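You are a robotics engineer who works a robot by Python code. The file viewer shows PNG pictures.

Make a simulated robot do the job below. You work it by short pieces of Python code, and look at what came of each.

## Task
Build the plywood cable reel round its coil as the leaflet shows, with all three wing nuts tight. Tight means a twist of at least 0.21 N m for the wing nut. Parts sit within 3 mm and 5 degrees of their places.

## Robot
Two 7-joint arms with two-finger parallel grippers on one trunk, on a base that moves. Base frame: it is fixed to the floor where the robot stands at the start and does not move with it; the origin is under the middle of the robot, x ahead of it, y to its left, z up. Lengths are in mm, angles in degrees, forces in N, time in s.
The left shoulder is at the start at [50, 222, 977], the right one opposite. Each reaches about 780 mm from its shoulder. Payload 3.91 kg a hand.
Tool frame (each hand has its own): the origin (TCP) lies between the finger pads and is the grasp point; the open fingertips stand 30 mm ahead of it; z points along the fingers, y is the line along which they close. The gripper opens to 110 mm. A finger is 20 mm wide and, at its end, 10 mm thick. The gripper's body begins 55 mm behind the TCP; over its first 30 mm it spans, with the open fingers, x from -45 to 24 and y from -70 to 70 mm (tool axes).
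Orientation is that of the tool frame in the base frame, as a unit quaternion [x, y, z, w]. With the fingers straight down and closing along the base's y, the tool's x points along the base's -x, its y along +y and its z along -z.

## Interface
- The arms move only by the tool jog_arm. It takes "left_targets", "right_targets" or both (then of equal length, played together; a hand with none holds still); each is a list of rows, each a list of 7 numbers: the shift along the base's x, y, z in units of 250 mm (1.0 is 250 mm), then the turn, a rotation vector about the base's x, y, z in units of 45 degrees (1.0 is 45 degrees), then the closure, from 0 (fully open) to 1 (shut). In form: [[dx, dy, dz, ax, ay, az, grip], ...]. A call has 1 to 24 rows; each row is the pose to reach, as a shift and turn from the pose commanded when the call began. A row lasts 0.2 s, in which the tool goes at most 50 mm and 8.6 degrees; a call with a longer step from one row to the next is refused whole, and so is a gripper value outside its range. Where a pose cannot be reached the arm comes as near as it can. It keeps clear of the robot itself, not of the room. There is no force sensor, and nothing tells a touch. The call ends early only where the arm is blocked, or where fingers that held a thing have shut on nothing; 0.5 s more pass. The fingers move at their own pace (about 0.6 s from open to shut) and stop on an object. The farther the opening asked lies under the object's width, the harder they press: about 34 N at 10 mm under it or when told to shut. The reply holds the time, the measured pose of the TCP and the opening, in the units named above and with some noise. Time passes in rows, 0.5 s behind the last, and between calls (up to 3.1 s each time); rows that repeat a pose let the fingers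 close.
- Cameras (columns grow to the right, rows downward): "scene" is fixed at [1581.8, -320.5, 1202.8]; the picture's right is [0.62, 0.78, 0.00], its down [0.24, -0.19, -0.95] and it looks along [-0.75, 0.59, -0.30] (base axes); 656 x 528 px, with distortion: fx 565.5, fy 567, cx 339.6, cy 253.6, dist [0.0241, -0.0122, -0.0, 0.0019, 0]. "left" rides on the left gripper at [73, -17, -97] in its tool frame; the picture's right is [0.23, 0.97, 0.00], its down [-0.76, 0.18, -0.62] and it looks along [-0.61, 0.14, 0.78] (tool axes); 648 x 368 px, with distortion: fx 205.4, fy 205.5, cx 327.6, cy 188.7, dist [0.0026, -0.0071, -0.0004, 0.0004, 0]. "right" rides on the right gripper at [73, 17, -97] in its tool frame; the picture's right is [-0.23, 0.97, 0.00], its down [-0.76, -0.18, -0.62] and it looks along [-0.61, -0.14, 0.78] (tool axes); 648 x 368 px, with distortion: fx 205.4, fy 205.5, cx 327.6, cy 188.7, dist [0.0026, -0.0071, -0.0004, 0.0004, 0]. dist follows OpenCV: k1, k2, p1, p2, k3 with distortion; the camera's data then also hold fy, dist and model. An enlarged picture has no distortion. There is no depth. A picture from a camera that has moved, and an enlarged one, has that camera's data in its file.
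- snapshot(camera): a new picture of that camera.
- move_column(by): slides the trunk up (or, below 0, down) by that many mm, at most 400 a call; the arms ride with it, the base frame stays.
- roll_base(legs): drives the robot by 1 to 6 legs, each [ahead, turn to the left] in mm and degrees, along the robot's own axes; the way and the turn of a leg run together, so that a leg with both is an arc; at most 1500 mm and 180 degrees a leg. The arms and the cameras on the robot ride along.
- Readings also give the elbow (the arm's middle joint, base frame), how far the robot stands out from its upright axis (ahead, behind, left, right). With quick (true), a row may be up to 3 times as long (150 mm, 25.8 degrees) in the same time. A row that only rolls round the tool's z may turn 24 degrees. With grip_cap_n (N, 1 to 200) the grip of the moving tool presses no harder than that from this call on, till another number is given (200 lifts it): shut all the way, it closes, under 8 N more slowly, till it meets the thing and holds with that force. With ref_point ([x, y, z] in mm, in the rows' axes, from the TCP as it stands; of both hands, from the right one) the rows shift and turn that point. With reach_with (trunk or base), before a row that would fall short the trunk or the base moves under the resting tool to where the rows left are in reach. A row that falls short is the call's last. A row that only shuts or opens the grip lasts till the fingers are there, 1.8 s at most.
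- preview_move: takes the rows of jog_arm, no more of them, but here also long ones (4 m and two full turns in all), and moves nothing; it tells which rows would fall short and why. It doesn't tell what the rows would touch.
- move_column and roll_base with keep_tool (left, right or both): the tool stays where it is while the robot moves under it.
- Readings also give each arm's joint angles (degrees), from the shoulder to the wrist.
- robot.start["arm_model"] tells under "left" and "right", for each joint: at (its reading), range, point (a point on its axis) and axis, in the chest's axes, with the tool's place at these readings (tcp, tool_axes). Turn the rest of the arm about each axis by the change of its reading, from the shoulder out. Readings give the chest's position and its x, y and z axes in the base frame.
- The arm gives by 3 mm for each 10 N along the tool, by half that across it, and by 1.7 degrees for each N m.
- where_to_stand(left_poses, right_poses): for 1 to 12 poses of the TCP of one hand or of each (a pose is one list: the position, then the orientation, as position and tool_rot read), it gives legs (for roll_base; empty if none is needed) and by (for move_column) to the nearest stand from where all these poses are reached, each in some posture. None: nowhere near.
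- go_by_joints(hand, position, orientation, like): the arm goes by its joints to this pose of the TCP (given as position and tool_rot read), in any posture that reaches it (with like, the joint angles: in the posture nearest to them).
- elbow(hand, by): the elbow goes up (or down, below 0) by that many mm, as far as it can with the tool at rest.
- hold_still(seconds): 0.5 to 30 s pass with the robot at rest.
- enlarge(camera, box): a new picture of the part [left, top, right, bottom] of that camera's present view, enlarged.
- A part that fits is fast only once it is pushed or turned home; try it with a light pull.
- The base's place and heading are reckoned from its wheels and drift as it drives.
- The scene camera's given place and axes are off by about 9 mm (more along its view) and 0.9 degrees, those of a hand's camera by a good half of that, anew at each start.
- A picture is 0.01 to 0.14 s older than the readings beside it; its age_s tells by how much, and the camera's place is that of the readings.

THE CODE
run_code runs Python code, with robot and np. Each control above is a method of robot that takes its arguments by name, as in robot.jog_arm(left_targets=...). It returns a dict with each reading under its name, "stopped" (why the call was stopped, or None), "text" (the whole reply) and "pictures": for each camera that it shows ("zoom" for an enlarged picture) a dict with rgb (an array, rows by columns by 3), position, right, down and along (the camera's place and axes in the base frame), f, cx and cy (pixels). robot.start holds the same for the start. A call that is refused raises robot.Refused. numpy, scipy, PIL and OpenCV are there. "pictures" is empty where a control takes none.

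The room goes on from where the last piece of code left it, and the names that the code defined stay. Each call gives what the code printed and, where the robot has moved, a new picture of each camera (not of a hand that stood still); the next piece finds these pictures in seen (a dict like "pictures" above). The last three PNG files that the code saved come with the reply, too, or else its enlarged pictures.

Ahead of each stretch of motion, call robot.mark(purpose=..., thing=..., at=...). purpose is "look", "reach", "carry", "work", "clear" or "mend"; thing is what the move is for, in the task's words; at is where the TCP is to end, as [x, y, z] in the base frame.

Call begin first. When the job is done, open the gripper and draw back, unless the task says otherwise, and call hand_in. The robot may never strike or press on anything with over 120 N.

Request:
begin()

```text
The code runs in /workdir/runs/start0.
time: 0.0
left_position: [333.8, 227.0, 1063.8]
left_tool_rot: [-0.001, 1.0, 0.0, 0.0]
left_width: 109.8
left_joint angles: [-11.5, 139.7, 43.0, 102.9, 142.9, -96.4, 41.1]
left_elbow: [110.2, 405.1, 1203.4]
right_position: [402.4, -30.8, 1147.1]
right_tool_rot: [0.0, 1.0, 0.0, 0.0]
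right_width: 110.3
right_joint angles: [139.6, 5.7, -98.3, 54.4, -46.1, 115.2, -124.8]
right_elbow: [243.8, -232.9, 1201.5]
trunk travel left (down, up): [-219.0, 264.0]
robot x, y, heading: [-0.5, 1.3, 0.3]
stands out: [450.0, 293.0, 479.0, 299.0]
chest position: [-0.4, 0.8, 977.2]
chest axes: [[1.0, 0.0, 0.0], [0.0, 1.0, 0.0], [0.0, 0.0, 1.0]]
at 0 s; pictures: scene, right, left
```

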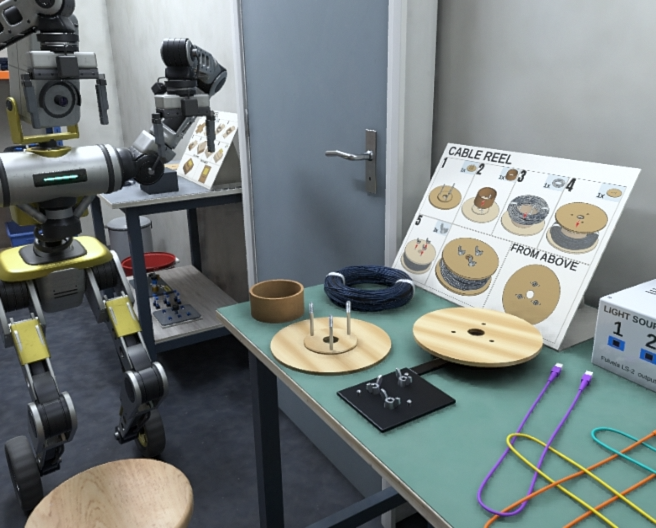

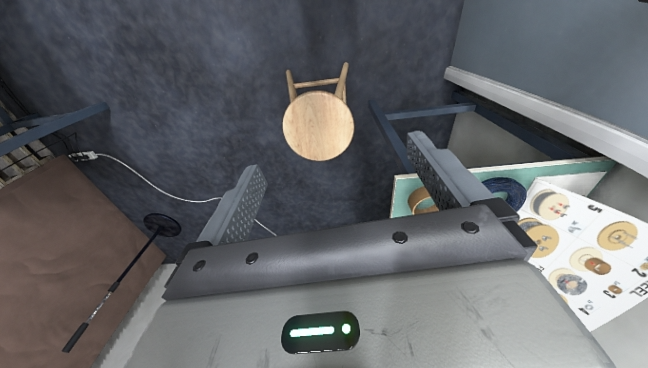

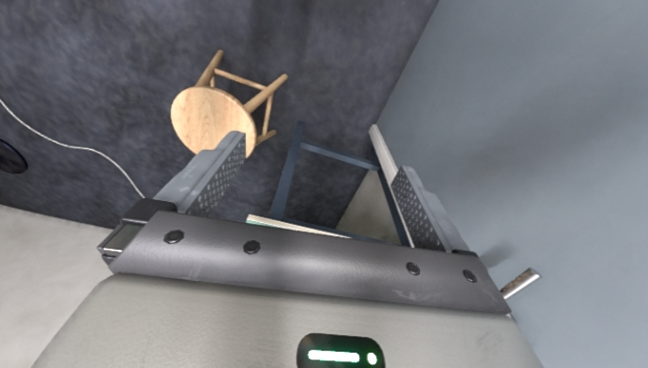

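```python
from PIL import Image
import json
print(robot.start.keys())
print(json.dumps(robot.start['arm_model'],default=str))
def sv(p,name):
    Image.fromarray(np.asarray(p['rgb']).astype(np.uint8)).save(name)
r=robot.enlarge(camera='scene',box=[390,130,650,350]); sv(r['pictures']['zoom'],'z1.png')
print({k:v for k,v in r['pictures']['zoom'].items() if k!='rgb'}, r['pictures']['zoom']['rgb'].shape)
r=robot.enlarge(camera='scene',box=[230,250,430,400]); sv(r['pictures']['zoom'],'z2.png')
r=robot.enlarge(camera='scene',box=[320,290,560,450]); sv(r['pictures']['zoom'],'z3.png')
```

```text
dict_keys(['stopped', 'text', 'time', 'left_position', 'left_tool_rot', 'left_width', 'left_joint angles', 'left_elbow', 'right_position', 'right_tool_rot', 'right_width', 'right_joint angles', 'right_elbow', 'trunk travel left (down, up)', 'robot x, y, heading', 'stands out', 'chest position', 'chest axes', 'pictures', 'arm_model'])
{"left": {"at": [-11.53, 139.71, 43.04, 102.94, 142.86, -96.38, 41.09], "range": [[-66.0, 170.0], [-23.0, 147.0], [-147.0, 147.0], [2.0, 144.0], [-164.0, 164.0], [-115.0, 115.0], [-172.0, 172.0]], "point": [[50.0, 157.8, 0.0], [50.0, 222.2, 0.0], [63.6, 280.0, 66.7], [111.5, 404.3, 228.1], [187.2, 354.5, 254.3], [334.0, 226.7, 276.2], [334.0, 226.7, 221.2]], "axis": [[0.0, -1.0, 0.0], [0.9798, 0.0, -0.1999], [-0.1525, -0.6467, -0.7473], [0.5742, 0.5575, -0.5996], [-0.7498, 0.6522, -0.1117], [-0.6562, -0.7546, -0.0005], [-0.0007, 0.0, 1.0]], "slides": [false, false, false, false, false, false, false], "tcp": [334.1, 226.7, 86.2], "tool_axes": [[-1.0, -0.0013, -0.0007], [-0.0013, 1.0, 0.0], [0.0007, 0.0, -1.0]]}, "right": {"at": [139.64, 5.65, -98.31, 54.4, -46.07, 115.16, -124.76], "range": [[-66.0, 170.0], [-23.0, 147.0], [-147.0, 147.0], [2.0, 144.0], [-164.0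, 164.0], [-115.0, 115.0], [-172.0, 172.0]], "point": [[50.0, -157.8, 0.0], [50.0, -222.2, 0.0], [107.5, -231.0, 67.7], [245.3, -231.9, 225.3], [301.3, -176.4, 277.0], [402.3, -30.8, 360.4], [402.4, -30.8, 305.4]], "axis": [[0.0, -1.0, 0.0], [0.762, 0.0, -0.6476], [0.6445, -0.0985, 0.7582], [-0.7447, 0.1439, 0.6517], [0.516, 0.7434, 0.4256], [-0.8215, 0.5703, 0.0], [0.0002, 0.0003, -1.0]], "slides": [false, false, false, false, false, false, false], "tcp": [402.4, -30.8, 170.4], "tool_axes": [[-1.0, 0.0002, -0.0002], [0.0002, 1.0, 0.0003], [0.0002, 0.0003, -1.0]]}}
{'position': array([1581.8, -320.5, 1202.8]), 'right': array([0.6199, 0.7847, 0.    ]), 'down': array([ 0.236 , -0.1864, -0.9537]), 'along': array([-0.7483,  0.5912, -0.3007]), 'f': 1361.0, 'cx': -102.8, 'cy': 296.1, 'age_s': 0.036} (527, 656, 3)
at 0 s; pictures: z1.png, z2.png, z3.png
```

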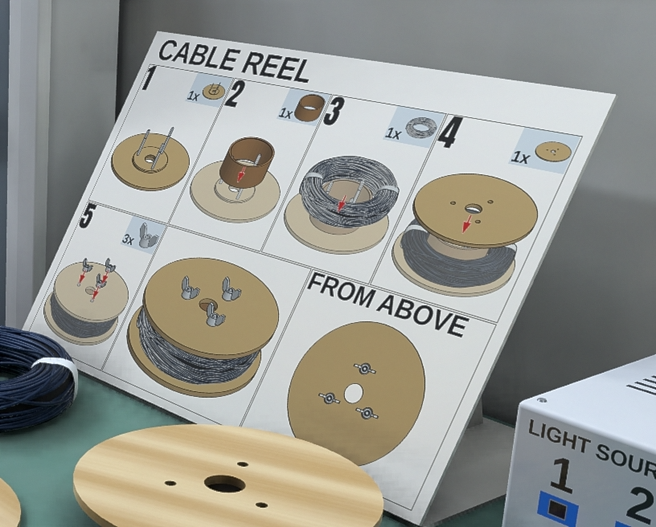

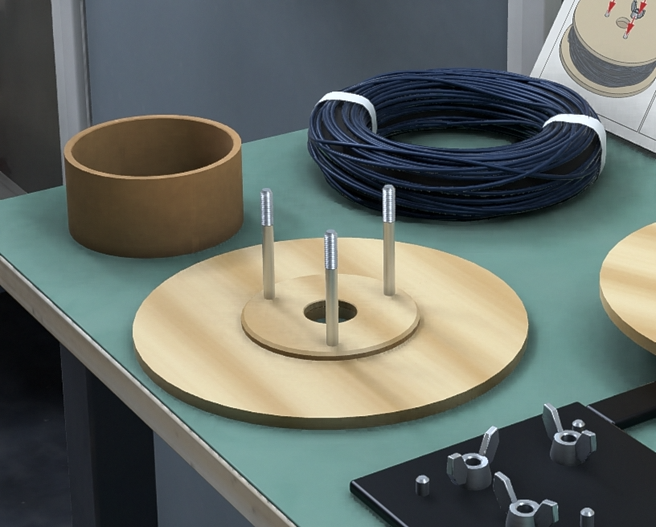

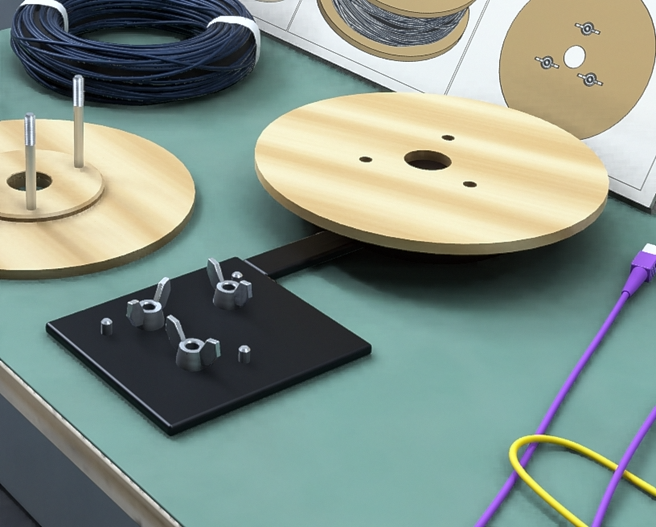

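```python
r=robot.enlarge(camera='scene',box=[420,150,530,240]); sv(r['pictures']['zoom'],'z1.png')
r=robot.enlarge(camera='scene',box=[520,165,630,260]); sv(r['pictures']['zoom'],'z2.png')
r=robot.enlarge(camera='scene',box=[395,210,505,300]); sv(r['pictures']['zoom'],'z3.png')
```

```text
at 0 s; pictures: z1.png, z2.png, z3.png
```

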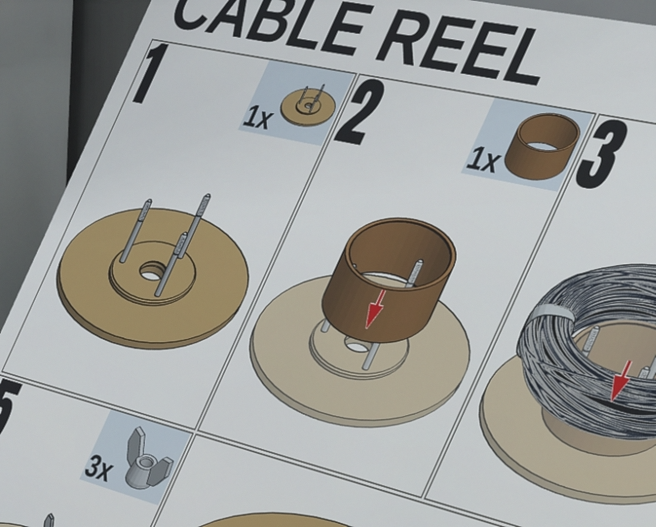

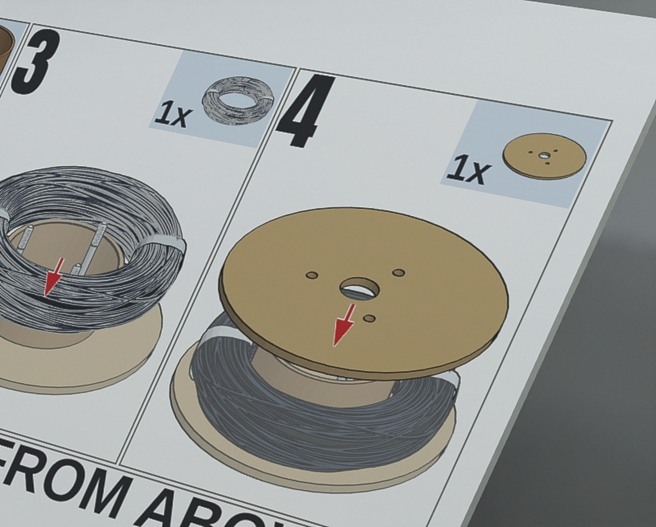

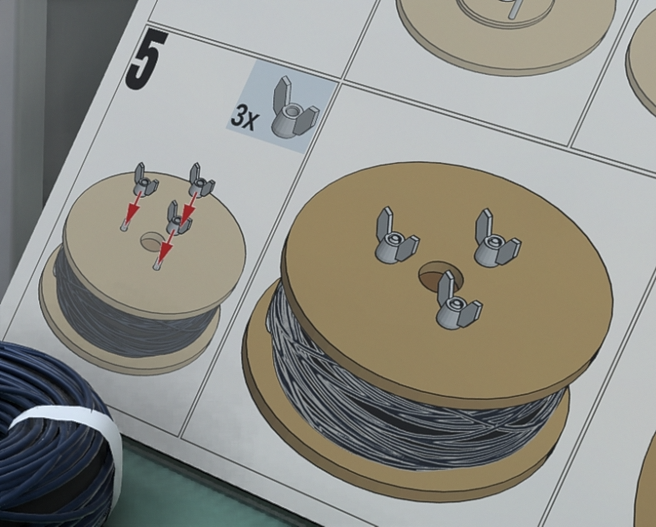

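```python
Z={}
def zoom(cam,box,name):
    r=robot.enlarge(camera=cam,box=box); p=r['pictures']['zoom']; Z[name]=p; sv(p,name+'.png'); return p
zoom('scene',[335,355,445,440],'nuts')
zoom('scene',[265,285,400,385],'base')
zoom('scene',[405,290,550,395],'top')
for k,p in Z.items(): print(k,{a:b for a,b in p.items() if a!='rgb'},p['rgb'].shape)
```

```text
nuts {'position': array([1581.8, -320.5, 1202.8]), 'right': array([0.6199, 0.7847, 0.    ]), 'down': array([ 0.236 , -0.1864, -0.9537]), 'along': array([-0.7483,  0.5912, -0.3007]), 'f': 3379.6, 'cx': 28.0, 'cy': -591.9, 'age_s': 0.036} (527, 656, 3)
base {'position': array([1581.8, -320.5, 1202.8]), 'right': array([0.6199, 0.7847, 0.    ]), 'down': array([ 0.236 , -0.1864, -0.9537]), 'along': array([-0.7483,  0.5912, -0.3007]), 'f': 2748.1, 'cx': 362.7, 'cy': -130.4, 'age_s': 0.036} (527, 656, 3)
top {'position': array([1581.8, -320.5, 1202.8]), 'right': array([0.6199, 0.7847, 0.    ]), 'down': array([ 0.236 , -0.1864, -0.9537]), 'along': array([-0.7483,  0.5912, -0.3007]), 'f': 2574.0, 'cx': -296.8, 'cy': -138.8, 'age_s': 0.036} (527, 656, 3)
at 0 s; pictures: nuts.png, base.png, top.png
```

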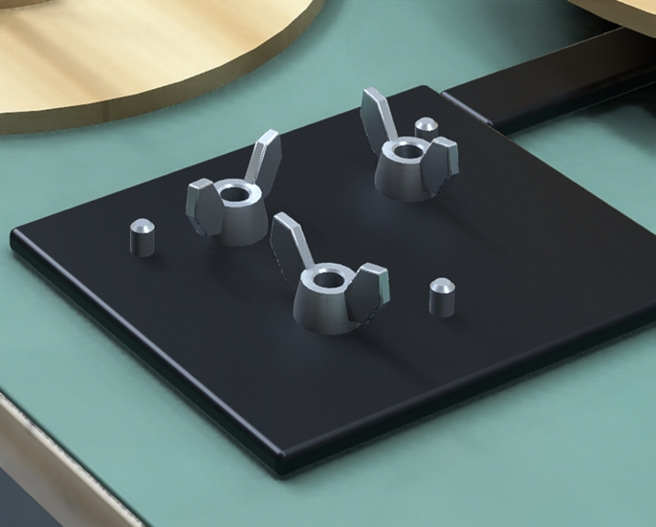

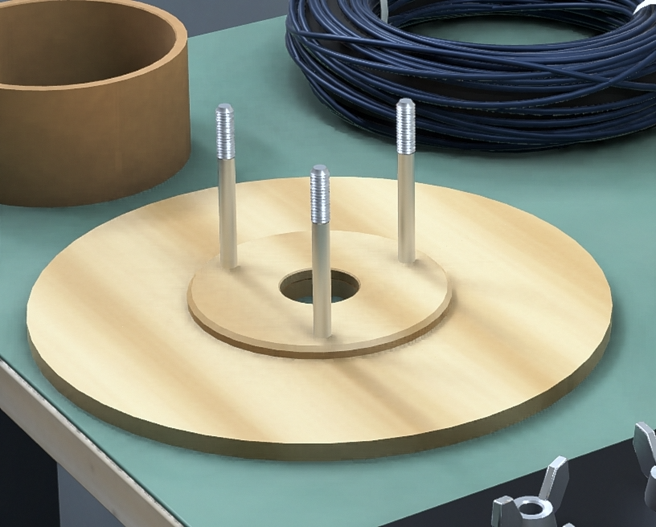

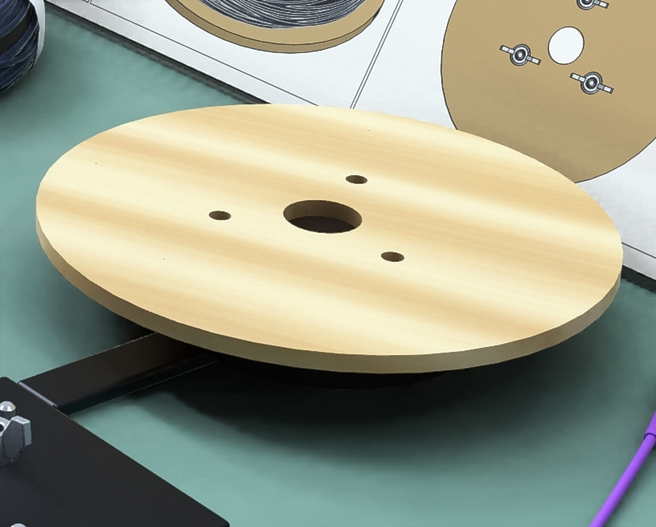

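```python
S=robot.start['pictures']
for k,p in S.items(): print(k,{a:b for a,b in p.items() if a!='rgb'},p['rgb'].shape)
zoom('right',[370,140,540,240],'r0')
zoom('left',[230,180,380,265],'l0')
zoom('scene',[200,260,320,360],'corner')
for k in ['r0','l0','corner']: print(k,{a:b for a,b in Z[k].items() if a!='rgb'},Z[k]['rgb'].shape)
```

```text
scene {'position': array([1581.8, -320.5, 1202.8]), 'right': array([0.6199, 0.7847, 0.    ]), 'down': array([ 0.236 , -0.1864, -0.9537]), 'along': array([-0.7483,  0.5912, -0.3007]), 'f': 565.5, 'cx': 339.6, 'cy': 253.6, 'fy': 567.0, 'dist': array([ 0.0241, -0.0122, -0.    ,  0.0019,  0.    ]), 'model': 'radial', 'age_s': 0.036} (528, 656, 3)
right {'position': array([ 329.8,  -15.1, 1243.1]), 'right': array([0.2268, 0.9739, 0.0018]), 'down': array([ 0.7614, -0.1785,  0.6232]), 'along': array([ 0.6074, -0.14  , -0.7821]), 'f': 205.4, 'cx': 327.6, 'cy': 188.7, 'fy': 205.5, 'dist': array([ 0.0026, -0.0071, -0.0004,  0.0004,  0.    ]), 'model': 'radial', 'age_s': 0.029} (368, 648, 3)
left {'position': array([ 259.3,  210.1, 1160.1]), 'right': array([-2.287e-01,  9.735e-01,  2.000e-04]), 'down': array([0.761 , 0.1786, 0.6237]), 'along': array([ 0.6071,  0.1428, -0.7817]), 'f': 205.4, 'cx': 327.6, 'cy': 188.7, 'fy': 205.5, 'dist': array([ 0.0026, -0.0071, -0.0004,  0.0004,  0.    ]), 'model': 'radial', 'age_s': 0.042} (368, 648, 3)
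r0 {'position': array([ 329.8,  -15.1, 1243.1]), 'right': array([0.2268, 0.9739, 0.0018]), 'down': array([ 0.7614, -0.1785,  0.6232]), 'along': array([ 0.6074, -0.14  , -0.7821]), 'f': 760.8, 'cx': -149.9, 'cy': 180.7, 'age_s': 0.029} (372, 648, 3)
l0 {'position': array([ 259.3,  210.1, 1160.1]), 'right': array([-2.287e-01,  9.735e-01,  2.000e-04]), 'down': array([0.761 , 0.1786, 0.6237]), 'along': array([ 0.6071,  0.1428, -0.7817]), 'f': 886.7, 'cx': 421.7, 'cy': 40.0, 'age_s': 0.042} (372, 648, 3)
corner {'position': array([1581.8, -320.5, 1202.8]), 'right': array([0.6199, 0.7847, 0.    ]), 'down': array([ 0.236 , -0.1864, -0.9537]), 'along': array([-0.7483,  0.5912, -0.3007]), 'f': 2990.9, 'cx': 748.9, 'cy': -33.8, 'age_s': 0.036} (527, 656, 3)
at 0 s; pictures: r0.png, l0.png, corner.png
```

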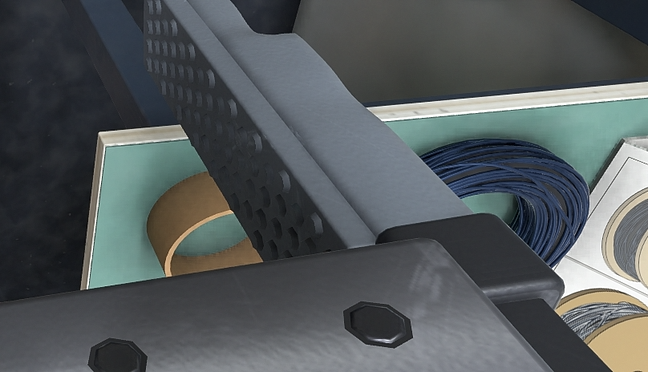

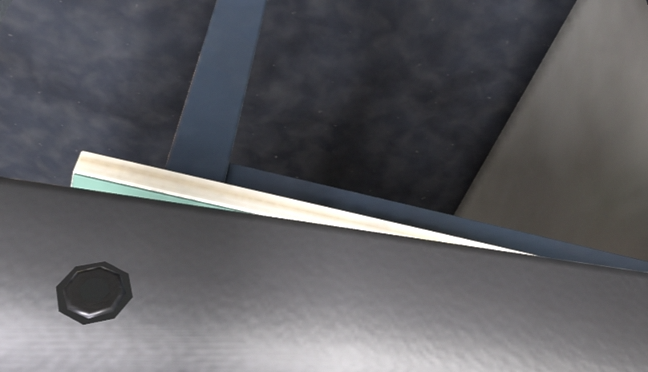

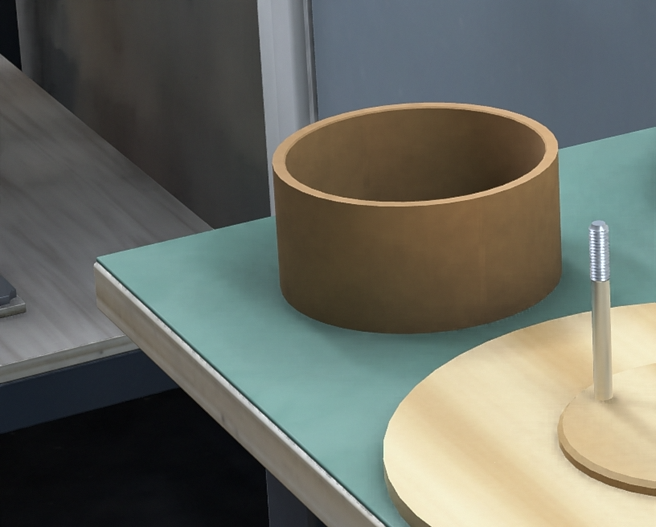

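```python
import cv2
from scipy.spatial.transform import Rotation as Rot
from scipy.optimize import least_squares
np.set_printoptions(precision=2,suppress=True,linewidth=150)
def camR(p): return np.array([p['right'],p['down'],p['along']],float).T
def ray(p,u,v):
    fx=p['f']; fy=p.get('fy',fx)
    if 'dist' in p:
        K=np.array([[fx,0,p['cx']],[0,fy,p['cy']],[0,0,1.]])
        x,y=cv2.undistortPoints(np.array([[[u,v]]],float),K,np.array(p['dist'],float))[0,0]
    else: x=(u-p['cx'])/fx; y=(v-p['cy'])/fy
    d=camR(p)@np.array([x,y,1.]); return np.array(p['position'],float),d/np.linalg.norm(d)
def proj(p,X):
    X=np.atleast_2d(np.array(X,float)); c=(X-p['position'])@camR(p)
    x=c[:,0]/c[:,2]; y=c[:,1]/c[:,2]
    if 'dist' in p:
        k1,k2,p1,p2,k3=p['dist']; r2=x*x+y*y; g=1+k1*r2+k2*r2**2+k3*r2**3
        x,y=x*g+2*p1*x*y+p2*(r2+2*x*x), y*g+p1*(r2+2*y*y)+2*p2*x*y
    return np.c_[p['f']*x+p['cx'],p.get('fy',p['f'])*y+p['cy']]
def onz(p,u,v,z):
    o,d=ray(p,u,v); return o+d*(z-o[2])/d[2]
def tri(obs):
    A=np.zeros((3,3)); b=np.zeros(3); rs=[ray(*o) for o in obs]
    for o,d in rs:
        M=np.eye(3)-np.outer(d,d); A+=M; b+=M@o
    X=np.linalg.solve(A,b)
    return X,[round(float(np.linalg.norm(np.cross(X-o,d))),2) for o,d in rs]
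print(tri([(Z['corner'],97,258),(Z['r0'],105,146),(Z['l0'],75,174)]))
print(tri([(Z['r0'],105,146),(Z['l0'],75,174)]))
print(tri([(Z['corner'],97,258),(Z['r0'],105,146)]))
```

```text
(array([690.68,  95.58, 794.  ]), [0.99, 2.84, 2.36])
(array([696.78,  95.35, 787.41]), [1.77, 1.77])
(array([690.21,  94.34, 794.27]), [1.72, 1.72])
at 0 s; pictures: none, as the robot has not moved
```

```python
zt=793.5
def fitc(p,pts,z):
    P=np.array([onz(p,u,v,z)[:2] for u,v in pts])
    A=np.c_[2*P,np.ones(len(P))]; s=np.linalg.lstsq(A,(P**2).sum(1),rcond=None)[0]
    c=s[:2]; r=np.sqrt(s[2]+c@c); return c,round(r,2),np.round(np.linalg.norm(P-c,axis=1)-r,2)
def height(p,u,v,xy):
    o,d=ray(p,u,v); t=((np.array(xy)-o[:2])@d[:2])/(d[:2]@d[:2]); return o+t*d
sc=S['scene']
print('table edge',onz(sc,218,308,zt),onz(sc,452,527,zt), 'far',onz(Z['r0'],647,99,zt))
print('tube bottom',fitc(Z['corner'],[(280,283),(300,311),(350,328),(410,333),(480,325),(540,302),(562,272)],zt))
for h in (45,50,55): print('tube top',h,fitc(Z['corner'],[(273,161),(310,196),(400,207),(500,193),(558,148),(520,113),(430,102),(330,117)],zt+h))
print('base bottom',fitc(Z['base'],[(28,335),(100,418),(200,452),(300,461),(420,452),(540,410),(611,330)],zt))
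for h in (7,8,9): print('base top',h,fitc(Z['base'],[(26,315),(100,401),(200,434),(300,443),(420,434),(540,392),(612,310),(330,177),(150,204),(500,207)],zt+h))
print('boss',fitc(Z['base'],[(192,288),(320,346),(449,288),(320,231)],zt+13))
for b,t in (((229,266),(224,104)),((322,337),(320,166)),((406,261),(405,99))):
    B=onz(Z['base'],*b,zt+13); print('stud',B,height(Z['base'],*t,B[:2]))
print('plate',[onz(Z['nuts'],u,v,zt) for u,v in [(11,250),(282,478)]], onz(sc,456,403,zt))
print('nuts',[onz(Z['nuts'],u,v,zt+6) for u,v in [(236,232),(328,318),(407,187)]])
print('nuts top',[height(Z['nuts'],u2,v2,onz(Z['nuts'],u,v,zt+6)[:2]) for u,v,u2,v2 in [(236,232,235,193),(328,318,328,277),(407,187,407,150)]])
print('pegs',[onz(Z['nuts'],u,v,zt+6) for u,v in [(143,251),(442,312)]])
for h in (30,35,40,45,50): print('top',h,fitc(Z['top'],[(36,205),(100,286),(200,332),(380,355),(500,343),(623,255),(560,170),(440,124),(270,104),(130,123)],zt+h))
print('leaflet',onz(sc,557,349,zt),onz(sc,395,275,zt))
print('box',onz(sc,592,364,zt))
# stool
print(tri([(S['right'],318,125),(S['left'],212,122)]))
for z in (450,500,550,600): print(z,fitc(S['right'],[(282,125),(318,91),(354,125),(318,161)],z),fitc(sc,[(28,520),(70,476),(140,459),(185,476),(193,505)],z))
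```

```text
table edge [685.28 101.77 793.5 ] [1304.62   34.14  793.5 ] far [734.85 462.17 793.5 ]
tube bottom (array([769.5 , 178.17]), np.float64(48.09), array([-0.08,  0.13, -0.05,  0.02, -0.08,  0.04,  0.01]))
tube top 45 (array([769.72, 177.78]), np.float64(48.84), array([-0.82,  1.17,  0.28, -0.45, -1.06,  1.09,  0.52, -0.78]))
tube top 50 (array([780.86, 170.94]), np.float64(48.17), array([-0.81,  1.15,  0.28, -0.45, -1.05,  1.08,  0.51, -0.77]))
tube top 55 (array([792.01, 164.11]), np.float64(47.5), array([-0.8 ,  1.13,  0.27, -0.44, -1.03,  1.06,  0.5 , -0.76]))
base bottom (array([934.23, 172.62]), np.float64(94.8), array([-0.36,  0.03,  0.74, -0.04, -0.01, -1.03,  0.66]))
base top 7 (array([935.27, 171.59]), np.float64(95.01), array([-0.56,  0.05,  0.76,  0.17,  0.18, -1.17,  0.59,  1.22, -0.57, -0.69]))
base top 8 (array([936.87, 170.37]), np.float64(94.77), array([-0.56,  0.05,  0.76,  0.17,  0.18, -1.16,  0.59,  1.21, -0.57, -0.69]))
base top 9 (array([938.48, 169.15]), np.float64(94.53), array([-0.56,  0.05,  0.75,  0.17,  0.17, -1.16,  0.59,  1.21, -0.57, -0.68]))
boss (array([939.03, 169.94]), np.float64(41.67), array([-0.09,  0.09, -0.09,  0.08]))
stud [908.66 155.26 806.5 ] [908.22 154.62 863.95]
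stud [967.67 148.54 806.5 ] [967.46 148.26 864.33]
stud [941.85 203.34 806.5 ] [941.47 202.87 864.13]
plate [array([1055.13,   90.73,  793.5 ]), array([1155.94,   81.02,  793.5 ])] [1166.48  201.61  793.5 ]
nuts [array([1088.18,  128.83,  799.5 ]), array([1126.22,  121.29,  799.5 ]), array([1098.  ,  172.48,  799.5 ])]
nuts top [array([1087.9 ,  128.53,  809.36]), array([1126.03,  121.1 ,  809.5 ]), array([1097.77,  172.25,  809.03])]
pegs [array([1081.31,  107.4 ,  799.5 ]), array([1139.7 ,  142.08,  799.5 ])]
top 30 (array([1084.94,  341.82]), np.float64(98.2), array([-0.68,  0.57,  2.86, -0.25, -2.07, -1.73,  1.77,  1.65, -0.24, -2.01]))
top 35 (array([1091.49,  333.08]), np.float64(96.91), array([-0.67,  0.56,  2.83, -0.25, -2.04, -1.71,  1.75,  1.63, -0.24, -1.99]))
top 40 (array([1098.04,  324.35]), np.float64(95.61), array([-0.67,  0.55,  2.79, -0.25, -2.01, -1.69,  1.73,  1.61, -0.23, -1.96]))
top 45 (array([1104.59,  315.62]), np.float64(94.32), array([-0.66,  0.54,  2.75, -0.24, -1.98, -1.67,  1.7 ,  1.59, -0.23, -1.93]))
top 50 (array([1111.14,  306.89]), np.float64(93.03), array([-0.65,  0.54,  2.71, -0.24, -1.96, -1.64,  1.68,  1.57, -0.23, -1.91]))
leaflet [1162.17  444.03  793.5 ] [756.66 483.07 793.5 ]
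box [1220.67  441.06  793.5 ]
(array([ 617.21, -122.5 ,  451.31]), [5.58, 5.58])
450 (array([ 642.7 , -125.53]), np.float64(144.21), array([-0.36,  0.41, -0.36,  0.31])) (array([ 661.05, -121.75]), np.float64(143.24), array([-2.57,  4.11, -2.19, -1.76,  2.28]))
500 (array([ 622.97, -118.56]), np.float64(135.12), array([-0.34,  0.39, -0.34,  0.29])) (array([ 722.2 , -134.95]), np.float64(133.72), array([-2.39,  3.84, -2.05, -1.64,  2.13]))
550 (array([ 603.25, -111.6 ]), np.float64(126.03), array([-0.32,  0.36, -0.32,  0.27])) (array([ 783.36, -148.15]), np.float64(124.21), array([-2.22,  3.56, -1.9 , -1.53,  1.98]))
600 (array([ 583.52, -104.64]), np.float64(116.94), array([-0.29,  0.33, -0.29,  0.25])) (array([ 844.51, -161.35]), np.float64(114.69), array([-2.05,  3.29, -1.76, -1.41,  1.83]))
at 0 s; pictures: none, as the robot has not moved
```

```python
def ortho(p,z,x0,x1,y0,y1,s,grid=None):
    xs=np.arange(x0,x1,s); ys=np.arange(y1,y0,-s)
    X,Y=np.meshgrid(xs,ys); P=np.c_[X.ravel(),Y.ravel(),np.full(X.size,z)]
    uv=proj(p,P); c=(P-p['position'])@camR(p)
    bad=(c[:,2]<=0)|((c[:,0]**2+c[:,1]**2)>c[:,2]**2*4.2); uv[bad]=-10
    im=cv2.remap(np.asarray(p['rgb']).astype(np.uint8),uv[:,0].reshape(X.shape).astype(np.float32),uv[:,1].reshape(X.shape).astype(np.float32),cv2.INTER_CUBIC)
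    if grid:
        ov=im.copy()
        for x in np.arange(np.ceil(x0/grid)*grid,x1,grid):
            u=int(round((x-x0)/s)); cv2.line(ov,(u,0),(u,im.shape[0]),(255,255,0),1)
        for y in np.arange(np.ceil(y0/grid)*grid,y1,grid):
            v=int(round((y1-y)/s)); cv2.line(ov,(0,v),(im.shape[1],v),(255,255,0),1)
        im=cv2.addWeighted(im,0.75,ov,0.25,0)
        for x in np.arange(np.ceil(x0/grid)*grid,x1,grid): cv2.putText(im,str(int(x)),(int((x-x0)/s)+2,12),0,0.35,(255,80,80),1)
        for y in np.arange(np.ceil(y0/grid)*grid,y1,grid): cv2.putText(im,str(int(y)),(2,int((y1-y)/s)-2),0,0.35,(255,80,80),1)
    return im
for k in ('right','left','scene'):
    Image.fromarray(ortho(S[k],0,-800,2000,-1600,900,3,200)).save(f'o_{k}.png')
```

```text
at 0 s; pictures: o_right.png, o_left.png, o_scene.png
```

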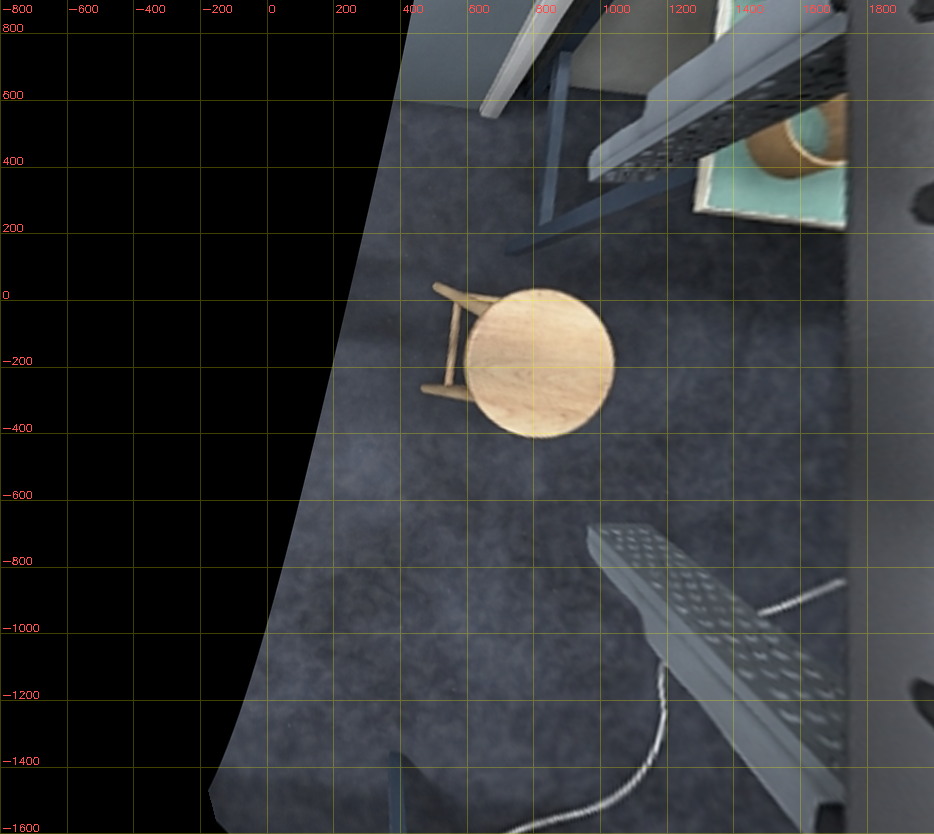

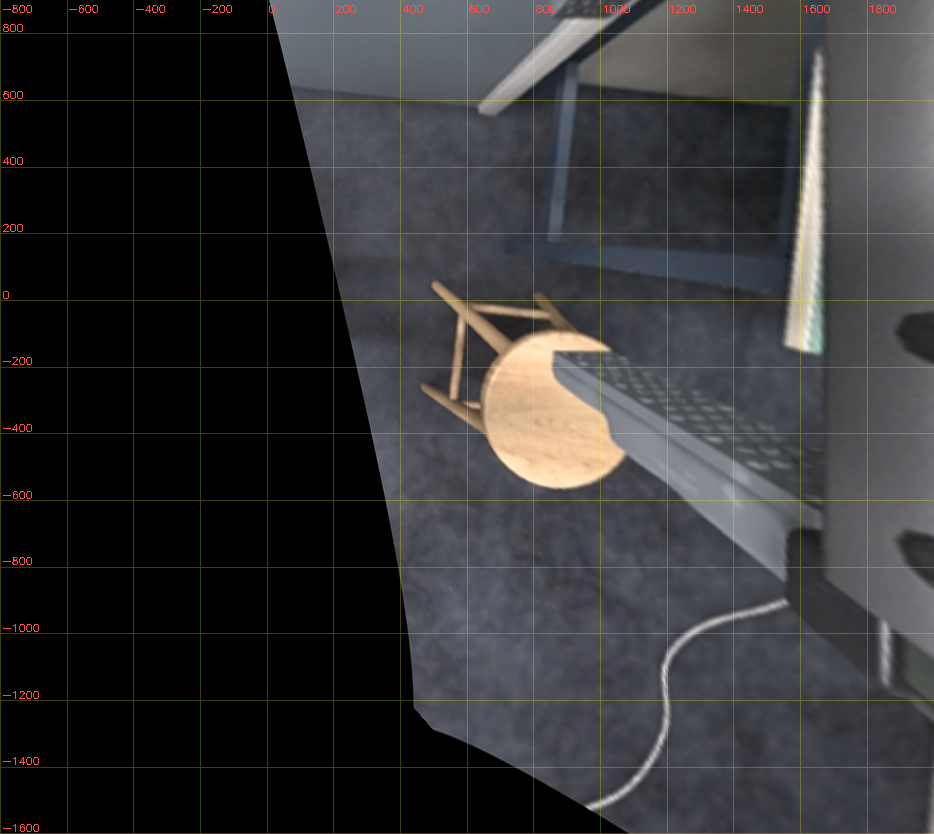

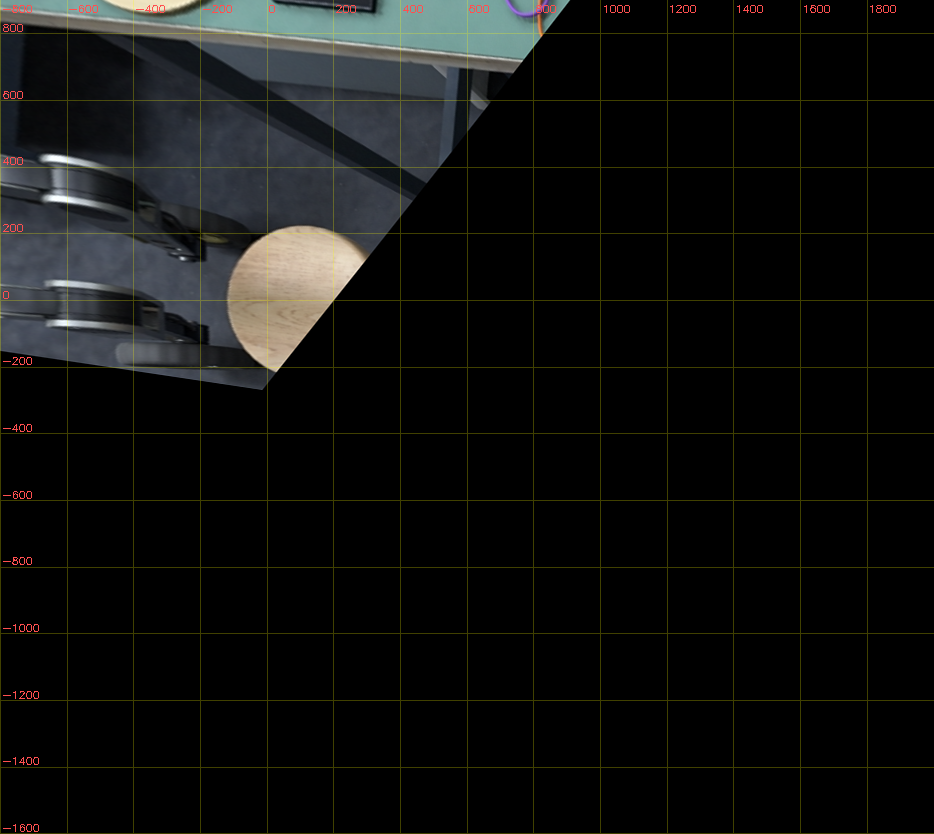

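```python
zoom('scene',[0,220,300,528],'legs')
zoom('scene',[312,245,426,335],'coil')
zoom('scene',[0,0,260,230],'hands')
```

```text
at 0 s; pictures: legs.png, coil.png, hands.png
```

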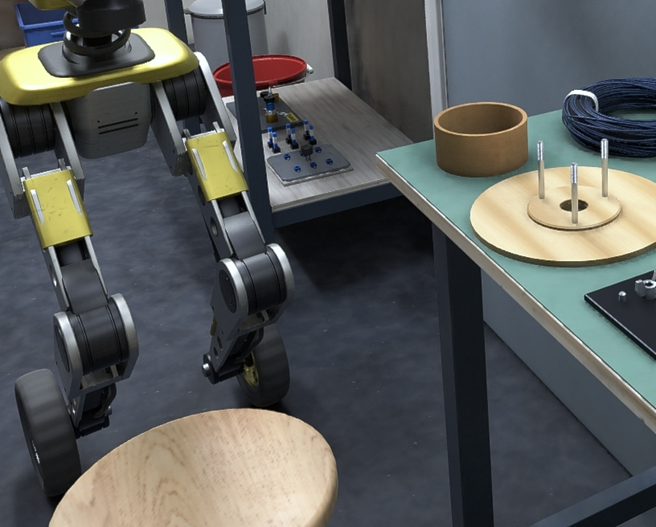

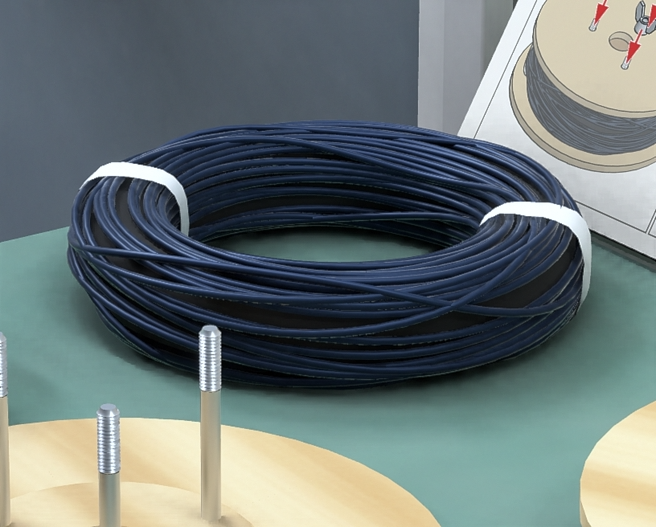

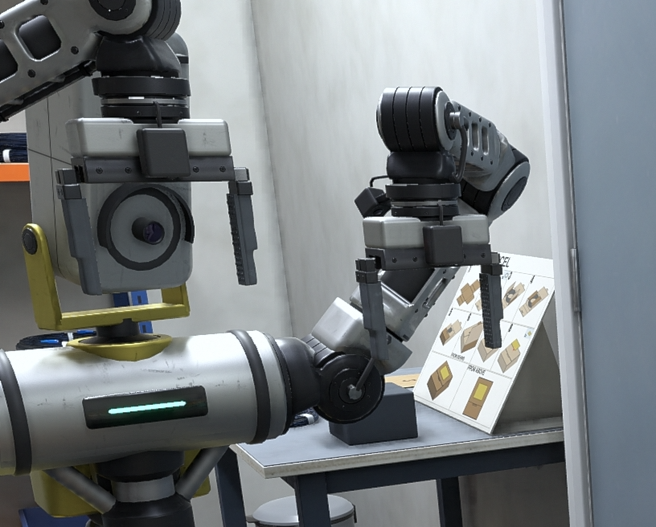

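```python
p=Z['legs']
print('wheels',onz(p,62,497,0),onz(p,268,406,0))
def ony(p,u,v,y):
    o,d=ray(p,u,v); return o+d*(y-o[1])/d[1]
def onx(p,u,v,x):
    o,d=ray(p,u,v); return o+d*(x-o[0])/d[0]
print('knees',ony(p,97,340,-150),ony(p,255,280,150), 'hip',ony(p,120,100,0))
p=Z['coil']
for h in (17,19,21):
    print(h,'outer',onz(p,67,250,zt+h),onz(p,588,262,zt+h),np.linalg.norm(onz(p,67,250,zt+h)-onz(p,588,250,zt+h)),(onz(p,67,252,zt+h)+onz(p,588,252,zt+h))/2,'inner',np.linalg.norm(onz(p,183,245,zt+h)-onz(p,480,245,zt+h)))
AM=robot.start['arm_model']
def fk(h,q,full=False):
    m=AM[h]; T=np.eye(4); pts=[]
    for i in range(7):
        a=np.array(m['axis'][i]); a/=np.linalg.norm(a); pt=np.array(m['point'][i])
        pts.append(T[:3,:3]@pt+T[:3,3])
        R=cv2.Rodrigues(a*np.radians(q[i]-m['at'][i]))[0]; M=np.eye(4); M[:3,:3]=R; M[:3,3]=pt-R@pt; T=T@M
    P=T[:3,:3]@np.array(m['tcp'])+T[:3,3]; R=T[:3,:3]@np.array(m['tool_axes']).T
    return (P,R,np.array(pts)) if full else (P,R)
for h in ('left','right'):
    print(h,fk(h,[0]*7,True))
```

```text
wheels [ -27.33 -184.28    0.  ] [-46.34 178.19   0.  ]
knees [ 380.38 -150.    504.84] [ 55.34 150.   330.77] hip [-36.06   0.   668.84]
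17 outer [758.06 290.79 810.5 ] [874.68 420.39 810.5 ] 175.39550654202907 [813.84 358.37 810.5 ] inner 100.39636213840097
19 outer [762.26 287.67 812.5 ] [878.29 416.61 812.5 ] 174.50131583827164 [817.75 354.91 812.5 ] inner 99.88452751113402
21 outer [766.46 284.56 814.5 ] [881.89 412.84 814.5 ] 173.60712513451404 [821.67 351.45 814.5 ] inner 99.37269288386723
left (array([  49.97,  221.98, -775.64]), array([[-1.,  0., -0.],
       [ 0.,  1.,  0.],
       [ 0.,  0., -1.]]), array([[  50.  ,  157.8 ,    0.  ],
       [  50.  ,  222.2 ,    0.  ],
       [  49.99,  222.13,  -89.3 ],
       [  70.03,  222.09, -297.61],
       [  49.97,  222.09, -389.78],
       [  50.  ,  222.  , -585.64],
       [  49.97,  221.98, -640.64]]))
right (array([  49.95, -222.22, -775.66]), array([[-1., -0.,  0.],
       [-0.,  1., -0.],
       [-0., -0., -1.]]), array([[  50.  , -157.8 ,    0.  ],
       [  50.  , -222.2 ,    0.  ],
       [  50.03, -222.21,  -89.26],
       [  69.94, -222.18, -297.66],
       [  50.04, -222.17, -389.82],
       [  49.99, -222.25, -585.66],
       [  49.96, -222.17, -640.66]]))
at 0 s; pictures: none, as the robot has not moved
```

```python
th0=np.radians(-6.2); O=np.array([690.,95.]); U=np.array([np.cos(th0),np.sin(th0)]); V=np.array([-np.sin(th0),np.cos(th0)])
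def uv(P): P=np.array(P)[:2]-O; return np.array([P@U,P@V])
def xy(u,v): return O+u*U+v*V
def sim(start,legs):
    x,y,h=start; out=[]
    for a,t in legs:
        for i in range(50):
            hm=np.radians(h+t/100); x+=a/50*np.cos(hm); y+=a/50*np.sin(hm); h+=t/50; out.append((x,y,h))
    return np.array(out)
legs=[[120,-78.5],[275,0],[415,72],[300,0],[518,90],[110,0]]
P=sim(robot.start['robot x, y, heading'],legs)
for i in range(6): print(P[50*i+49],uv(P[50*i+49]))
for f in [(505,45),(468,-260),(812,12),(775,-295)]: print(f,np.min(np.linalg.norm(P[:,:2]-f,axis=1)))
for z in (750,800,850): print('other bench corner',onz(Z['hands'],267,471,z))
Image.fromarray(ortho(S['right'],0,-400,2600,-2800,0,4,200)).save('o_right.png')
zoom('right',[0,50,300,368],'rr')
```

```text
[ 85.7  -68.38 -78.2 ] [-583.12 -227.68]
[ 141.93 -337.56  -78.2 ] [-498.14 -489.23]
[ 429.54 -598.35   -6.2 ] [-184.05 -717.43]
[ 727.79 -630.75   -6.2 ] [ 115.95 -717.43]
[1091.26 -338.51   83.8 ] [ 445.73 -387.64]
[1103.14 -229.16   83.8 ] [ 445.73 -277.64]
(505, 45) 434.2403179015136
(468, -260) 335.0428675061435
(812, 12) 378.04451892115446
(775, -295) 319.1065675221705
other bench corner [-509.91  282.84  750.  ]
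other bench corner [-278.94  216.22  800.  ]
other bench corner [-47.96 149.59 850.  ]
at 0 s; pictures: o_right.png, rr.png
```

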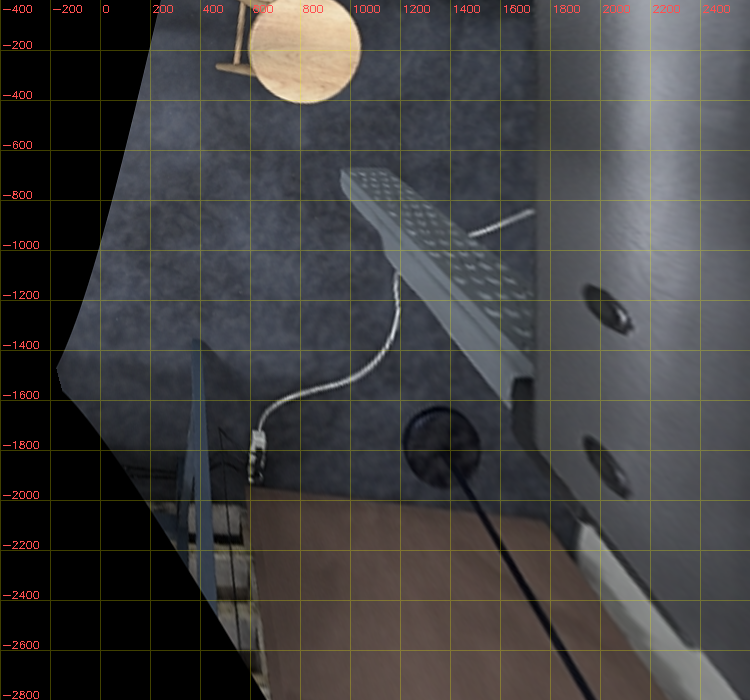

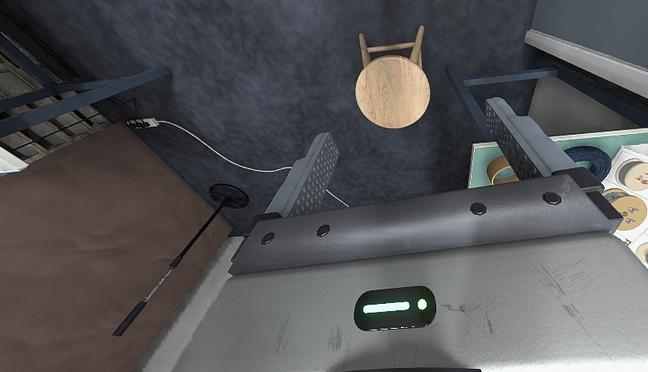

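```python
robot.mark(purpose='reach',thing='core tube of the cable reel',at=[769,178,850])
r=robot.roll_base(legs=legs[:4]); print(r['text'])
```

```text
time: 10.3
left_position: [1082.6, -463.5, 1062.4]
left_tool_rot: [0.054, 0.999, 0.0, 0.0]
left_width: 109.8
left_joint angles: [-11.5, 139.7, 43.0, 102.9, 142.8, -96.5, 41.0]
left_elbow: [883.6, -264.7, 1205.8]
right_position: [1123.9, -727.3, 1147.2]
right_tool_rot: [0.055, 0.998, 0.0, 0.0]
right_width: 110.3
right_joint angles: [139.6, 5.6, -98.2, 54.4, -46.2, 115.2, -124.7]
right_elbow: [944.4, -909.4, 1202.8]
trunk travel left (down, up): [-219.0, 264.0]
robot x, y, heading: [725.3, -655.0, -6.2]
stands out: [450.0, 293.0, 479.0, 299.0]
chest position: [727.7, -654.1, 976.1]
chest axes: [[0.994, -0.1091, -0.0002], [0.1091, 0.994, 0.0], [0.0002, 0.0, 1.0]]
cut short: leg 3
at 10 s; pictures: scene, right, left
```

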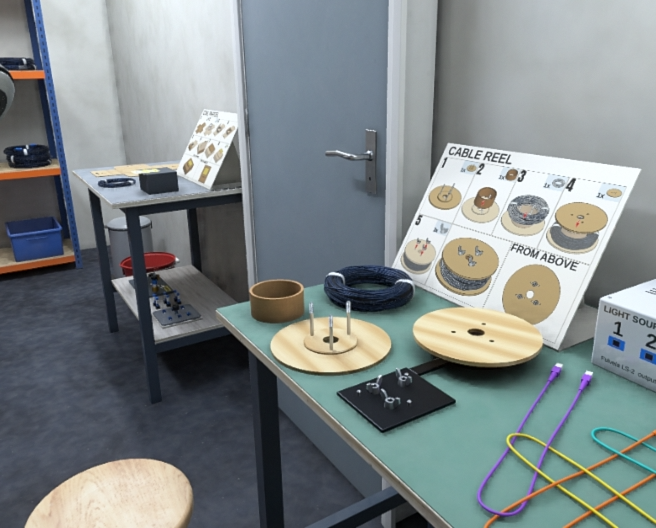

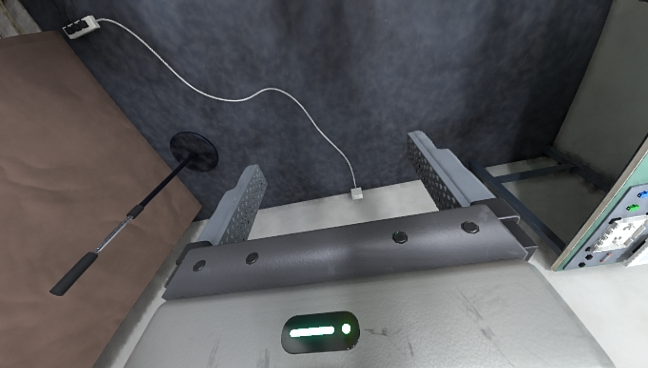

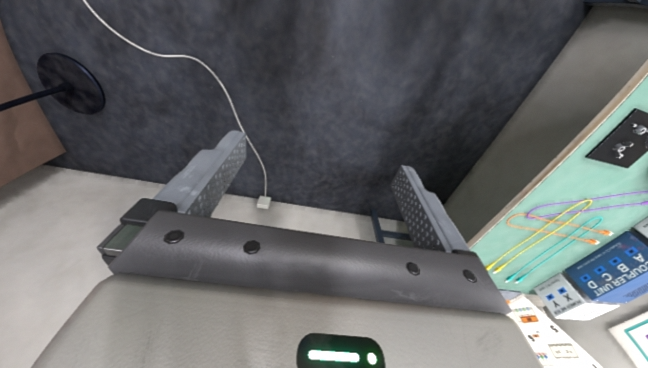

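```python
print(r['stopped'],{k:v for k,v in r.items() if 'cut' in k})
a=S['scene']['rgb'][440:528,0:220]; b=seen['scene']['rgb'][440:528,0:220]
d=np.abs(a.astype(int)-b.astype(int)).clip(0,255).astype(np.uint8)
Image.fromarray(cv2.resize(np.vstack([a,b,d]).astype(np.uint8),None,fx=3,fy=3)).save('d.png')
print(onz(seen['left'],586,157,zt+3),onz(seen['left'],635,108,zt+3), 'scene: 1156,81; 1055,91')
```

```text
None {'cut short': 'leg 3'}
[1151.01   78.09  796.5 ] [1048.66   84.59  796.5 ] scene: 1156,81; 1055,91
at 10 s; pictures: d.png
```

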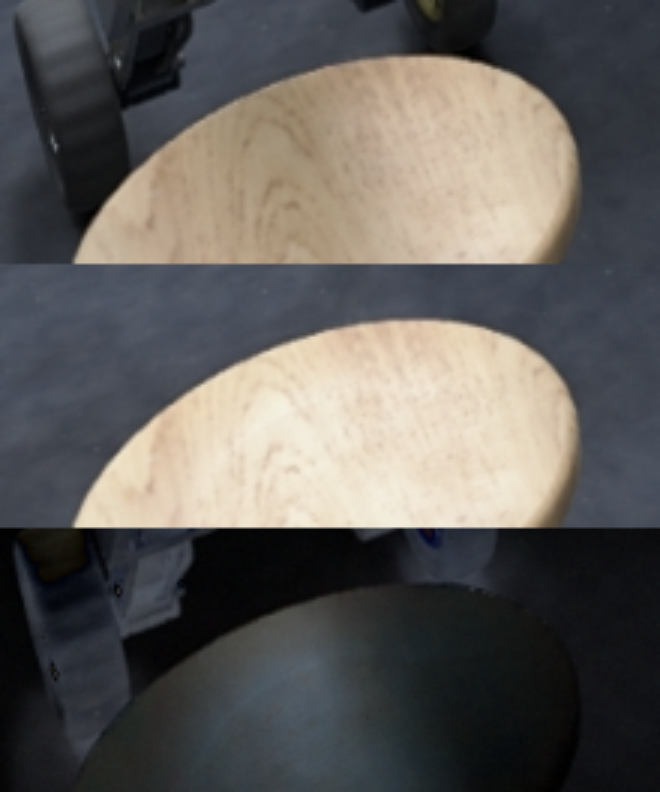

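```python
r=robot.roll_base(legs=[[518,90],[140,0]]); print(r['text'])
if not r['stopped']:
    r=robot.move_column(by=190); print(r['text'])
```

```text
time: 15.7
left_position: [901.9, 133.4, 1063.3]
left_tool_rot: [-0.686, 0.728, 0.0, 0.0]
left_width: 109.8
left_joint angles: [-11.5, 139.6, 43.0, 103.0, 142.8, -96.4, 41.0]
left_elbow: [707.6, -75.2, 1206.1]
right_position: [1163.5, 186.4, 1147.6]
right_tool_rot: [-0.686, 0.728, -0.001, 0.0]
right_width: 110.3
right_joint angles: [139.6, 5.5, -98.1, 54.3, -46.2, 115.3, -124.7]
right_elbow: [1355.4, 16.6, 1204.9]
trunk travel left (down, up): [-219.0, 264.0]
robot x, y, heading: [1107.6, -212.5, 86.7]
stands out: [450.0, 293.0, 479.0, 299.0]
chest position: [1109.9, -212.8, 976.8]
chest axes: [[0.06, 0.9982, -0.0002], [-0.9982, 0.06, 0.0], [0.0, 0.0002, 1.0]]
cut short: leg 1
time: 18.6
left_position: [901.9, 133.8, 1253.2]
left_tool_rot: [-0.686, 0.728, 0.0, 0.0]
left_width: 109.8
left_joint angles: [-11.5, 139.5, 43.0, 103.1, 142.8, -96.4, 41.1]
left_elbow: [711.0, -77.7, 1393.8]
right_position: [1162.8, 186.7, 1335.6]
right_tool_rot: [-0.685, 0.728, -0.001, 0.0]
right_width: 110.3
right_joint angles: [139.4, 5.7, -98.0, 54.5, -46.3, 115.2, -124.6]
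right_elbow: [1354.3, 19.0, 1393.3]
trunk travel left (down, up): [-409.0, 74.0]
robot x, y, heading: [1112.3, -213.3, 86.6]
stands out: [450.0, 293.0, 480.0, 299.0]
chest position: [1109.3, -211.8, 1166.8]
chest axes: [[0.06, 0.9982, -0.0001], [-0.9982, 0.06, 0.0], [0.0, 0.0001, 1.0]]
at 19 s; pictures: scene, right, left
```

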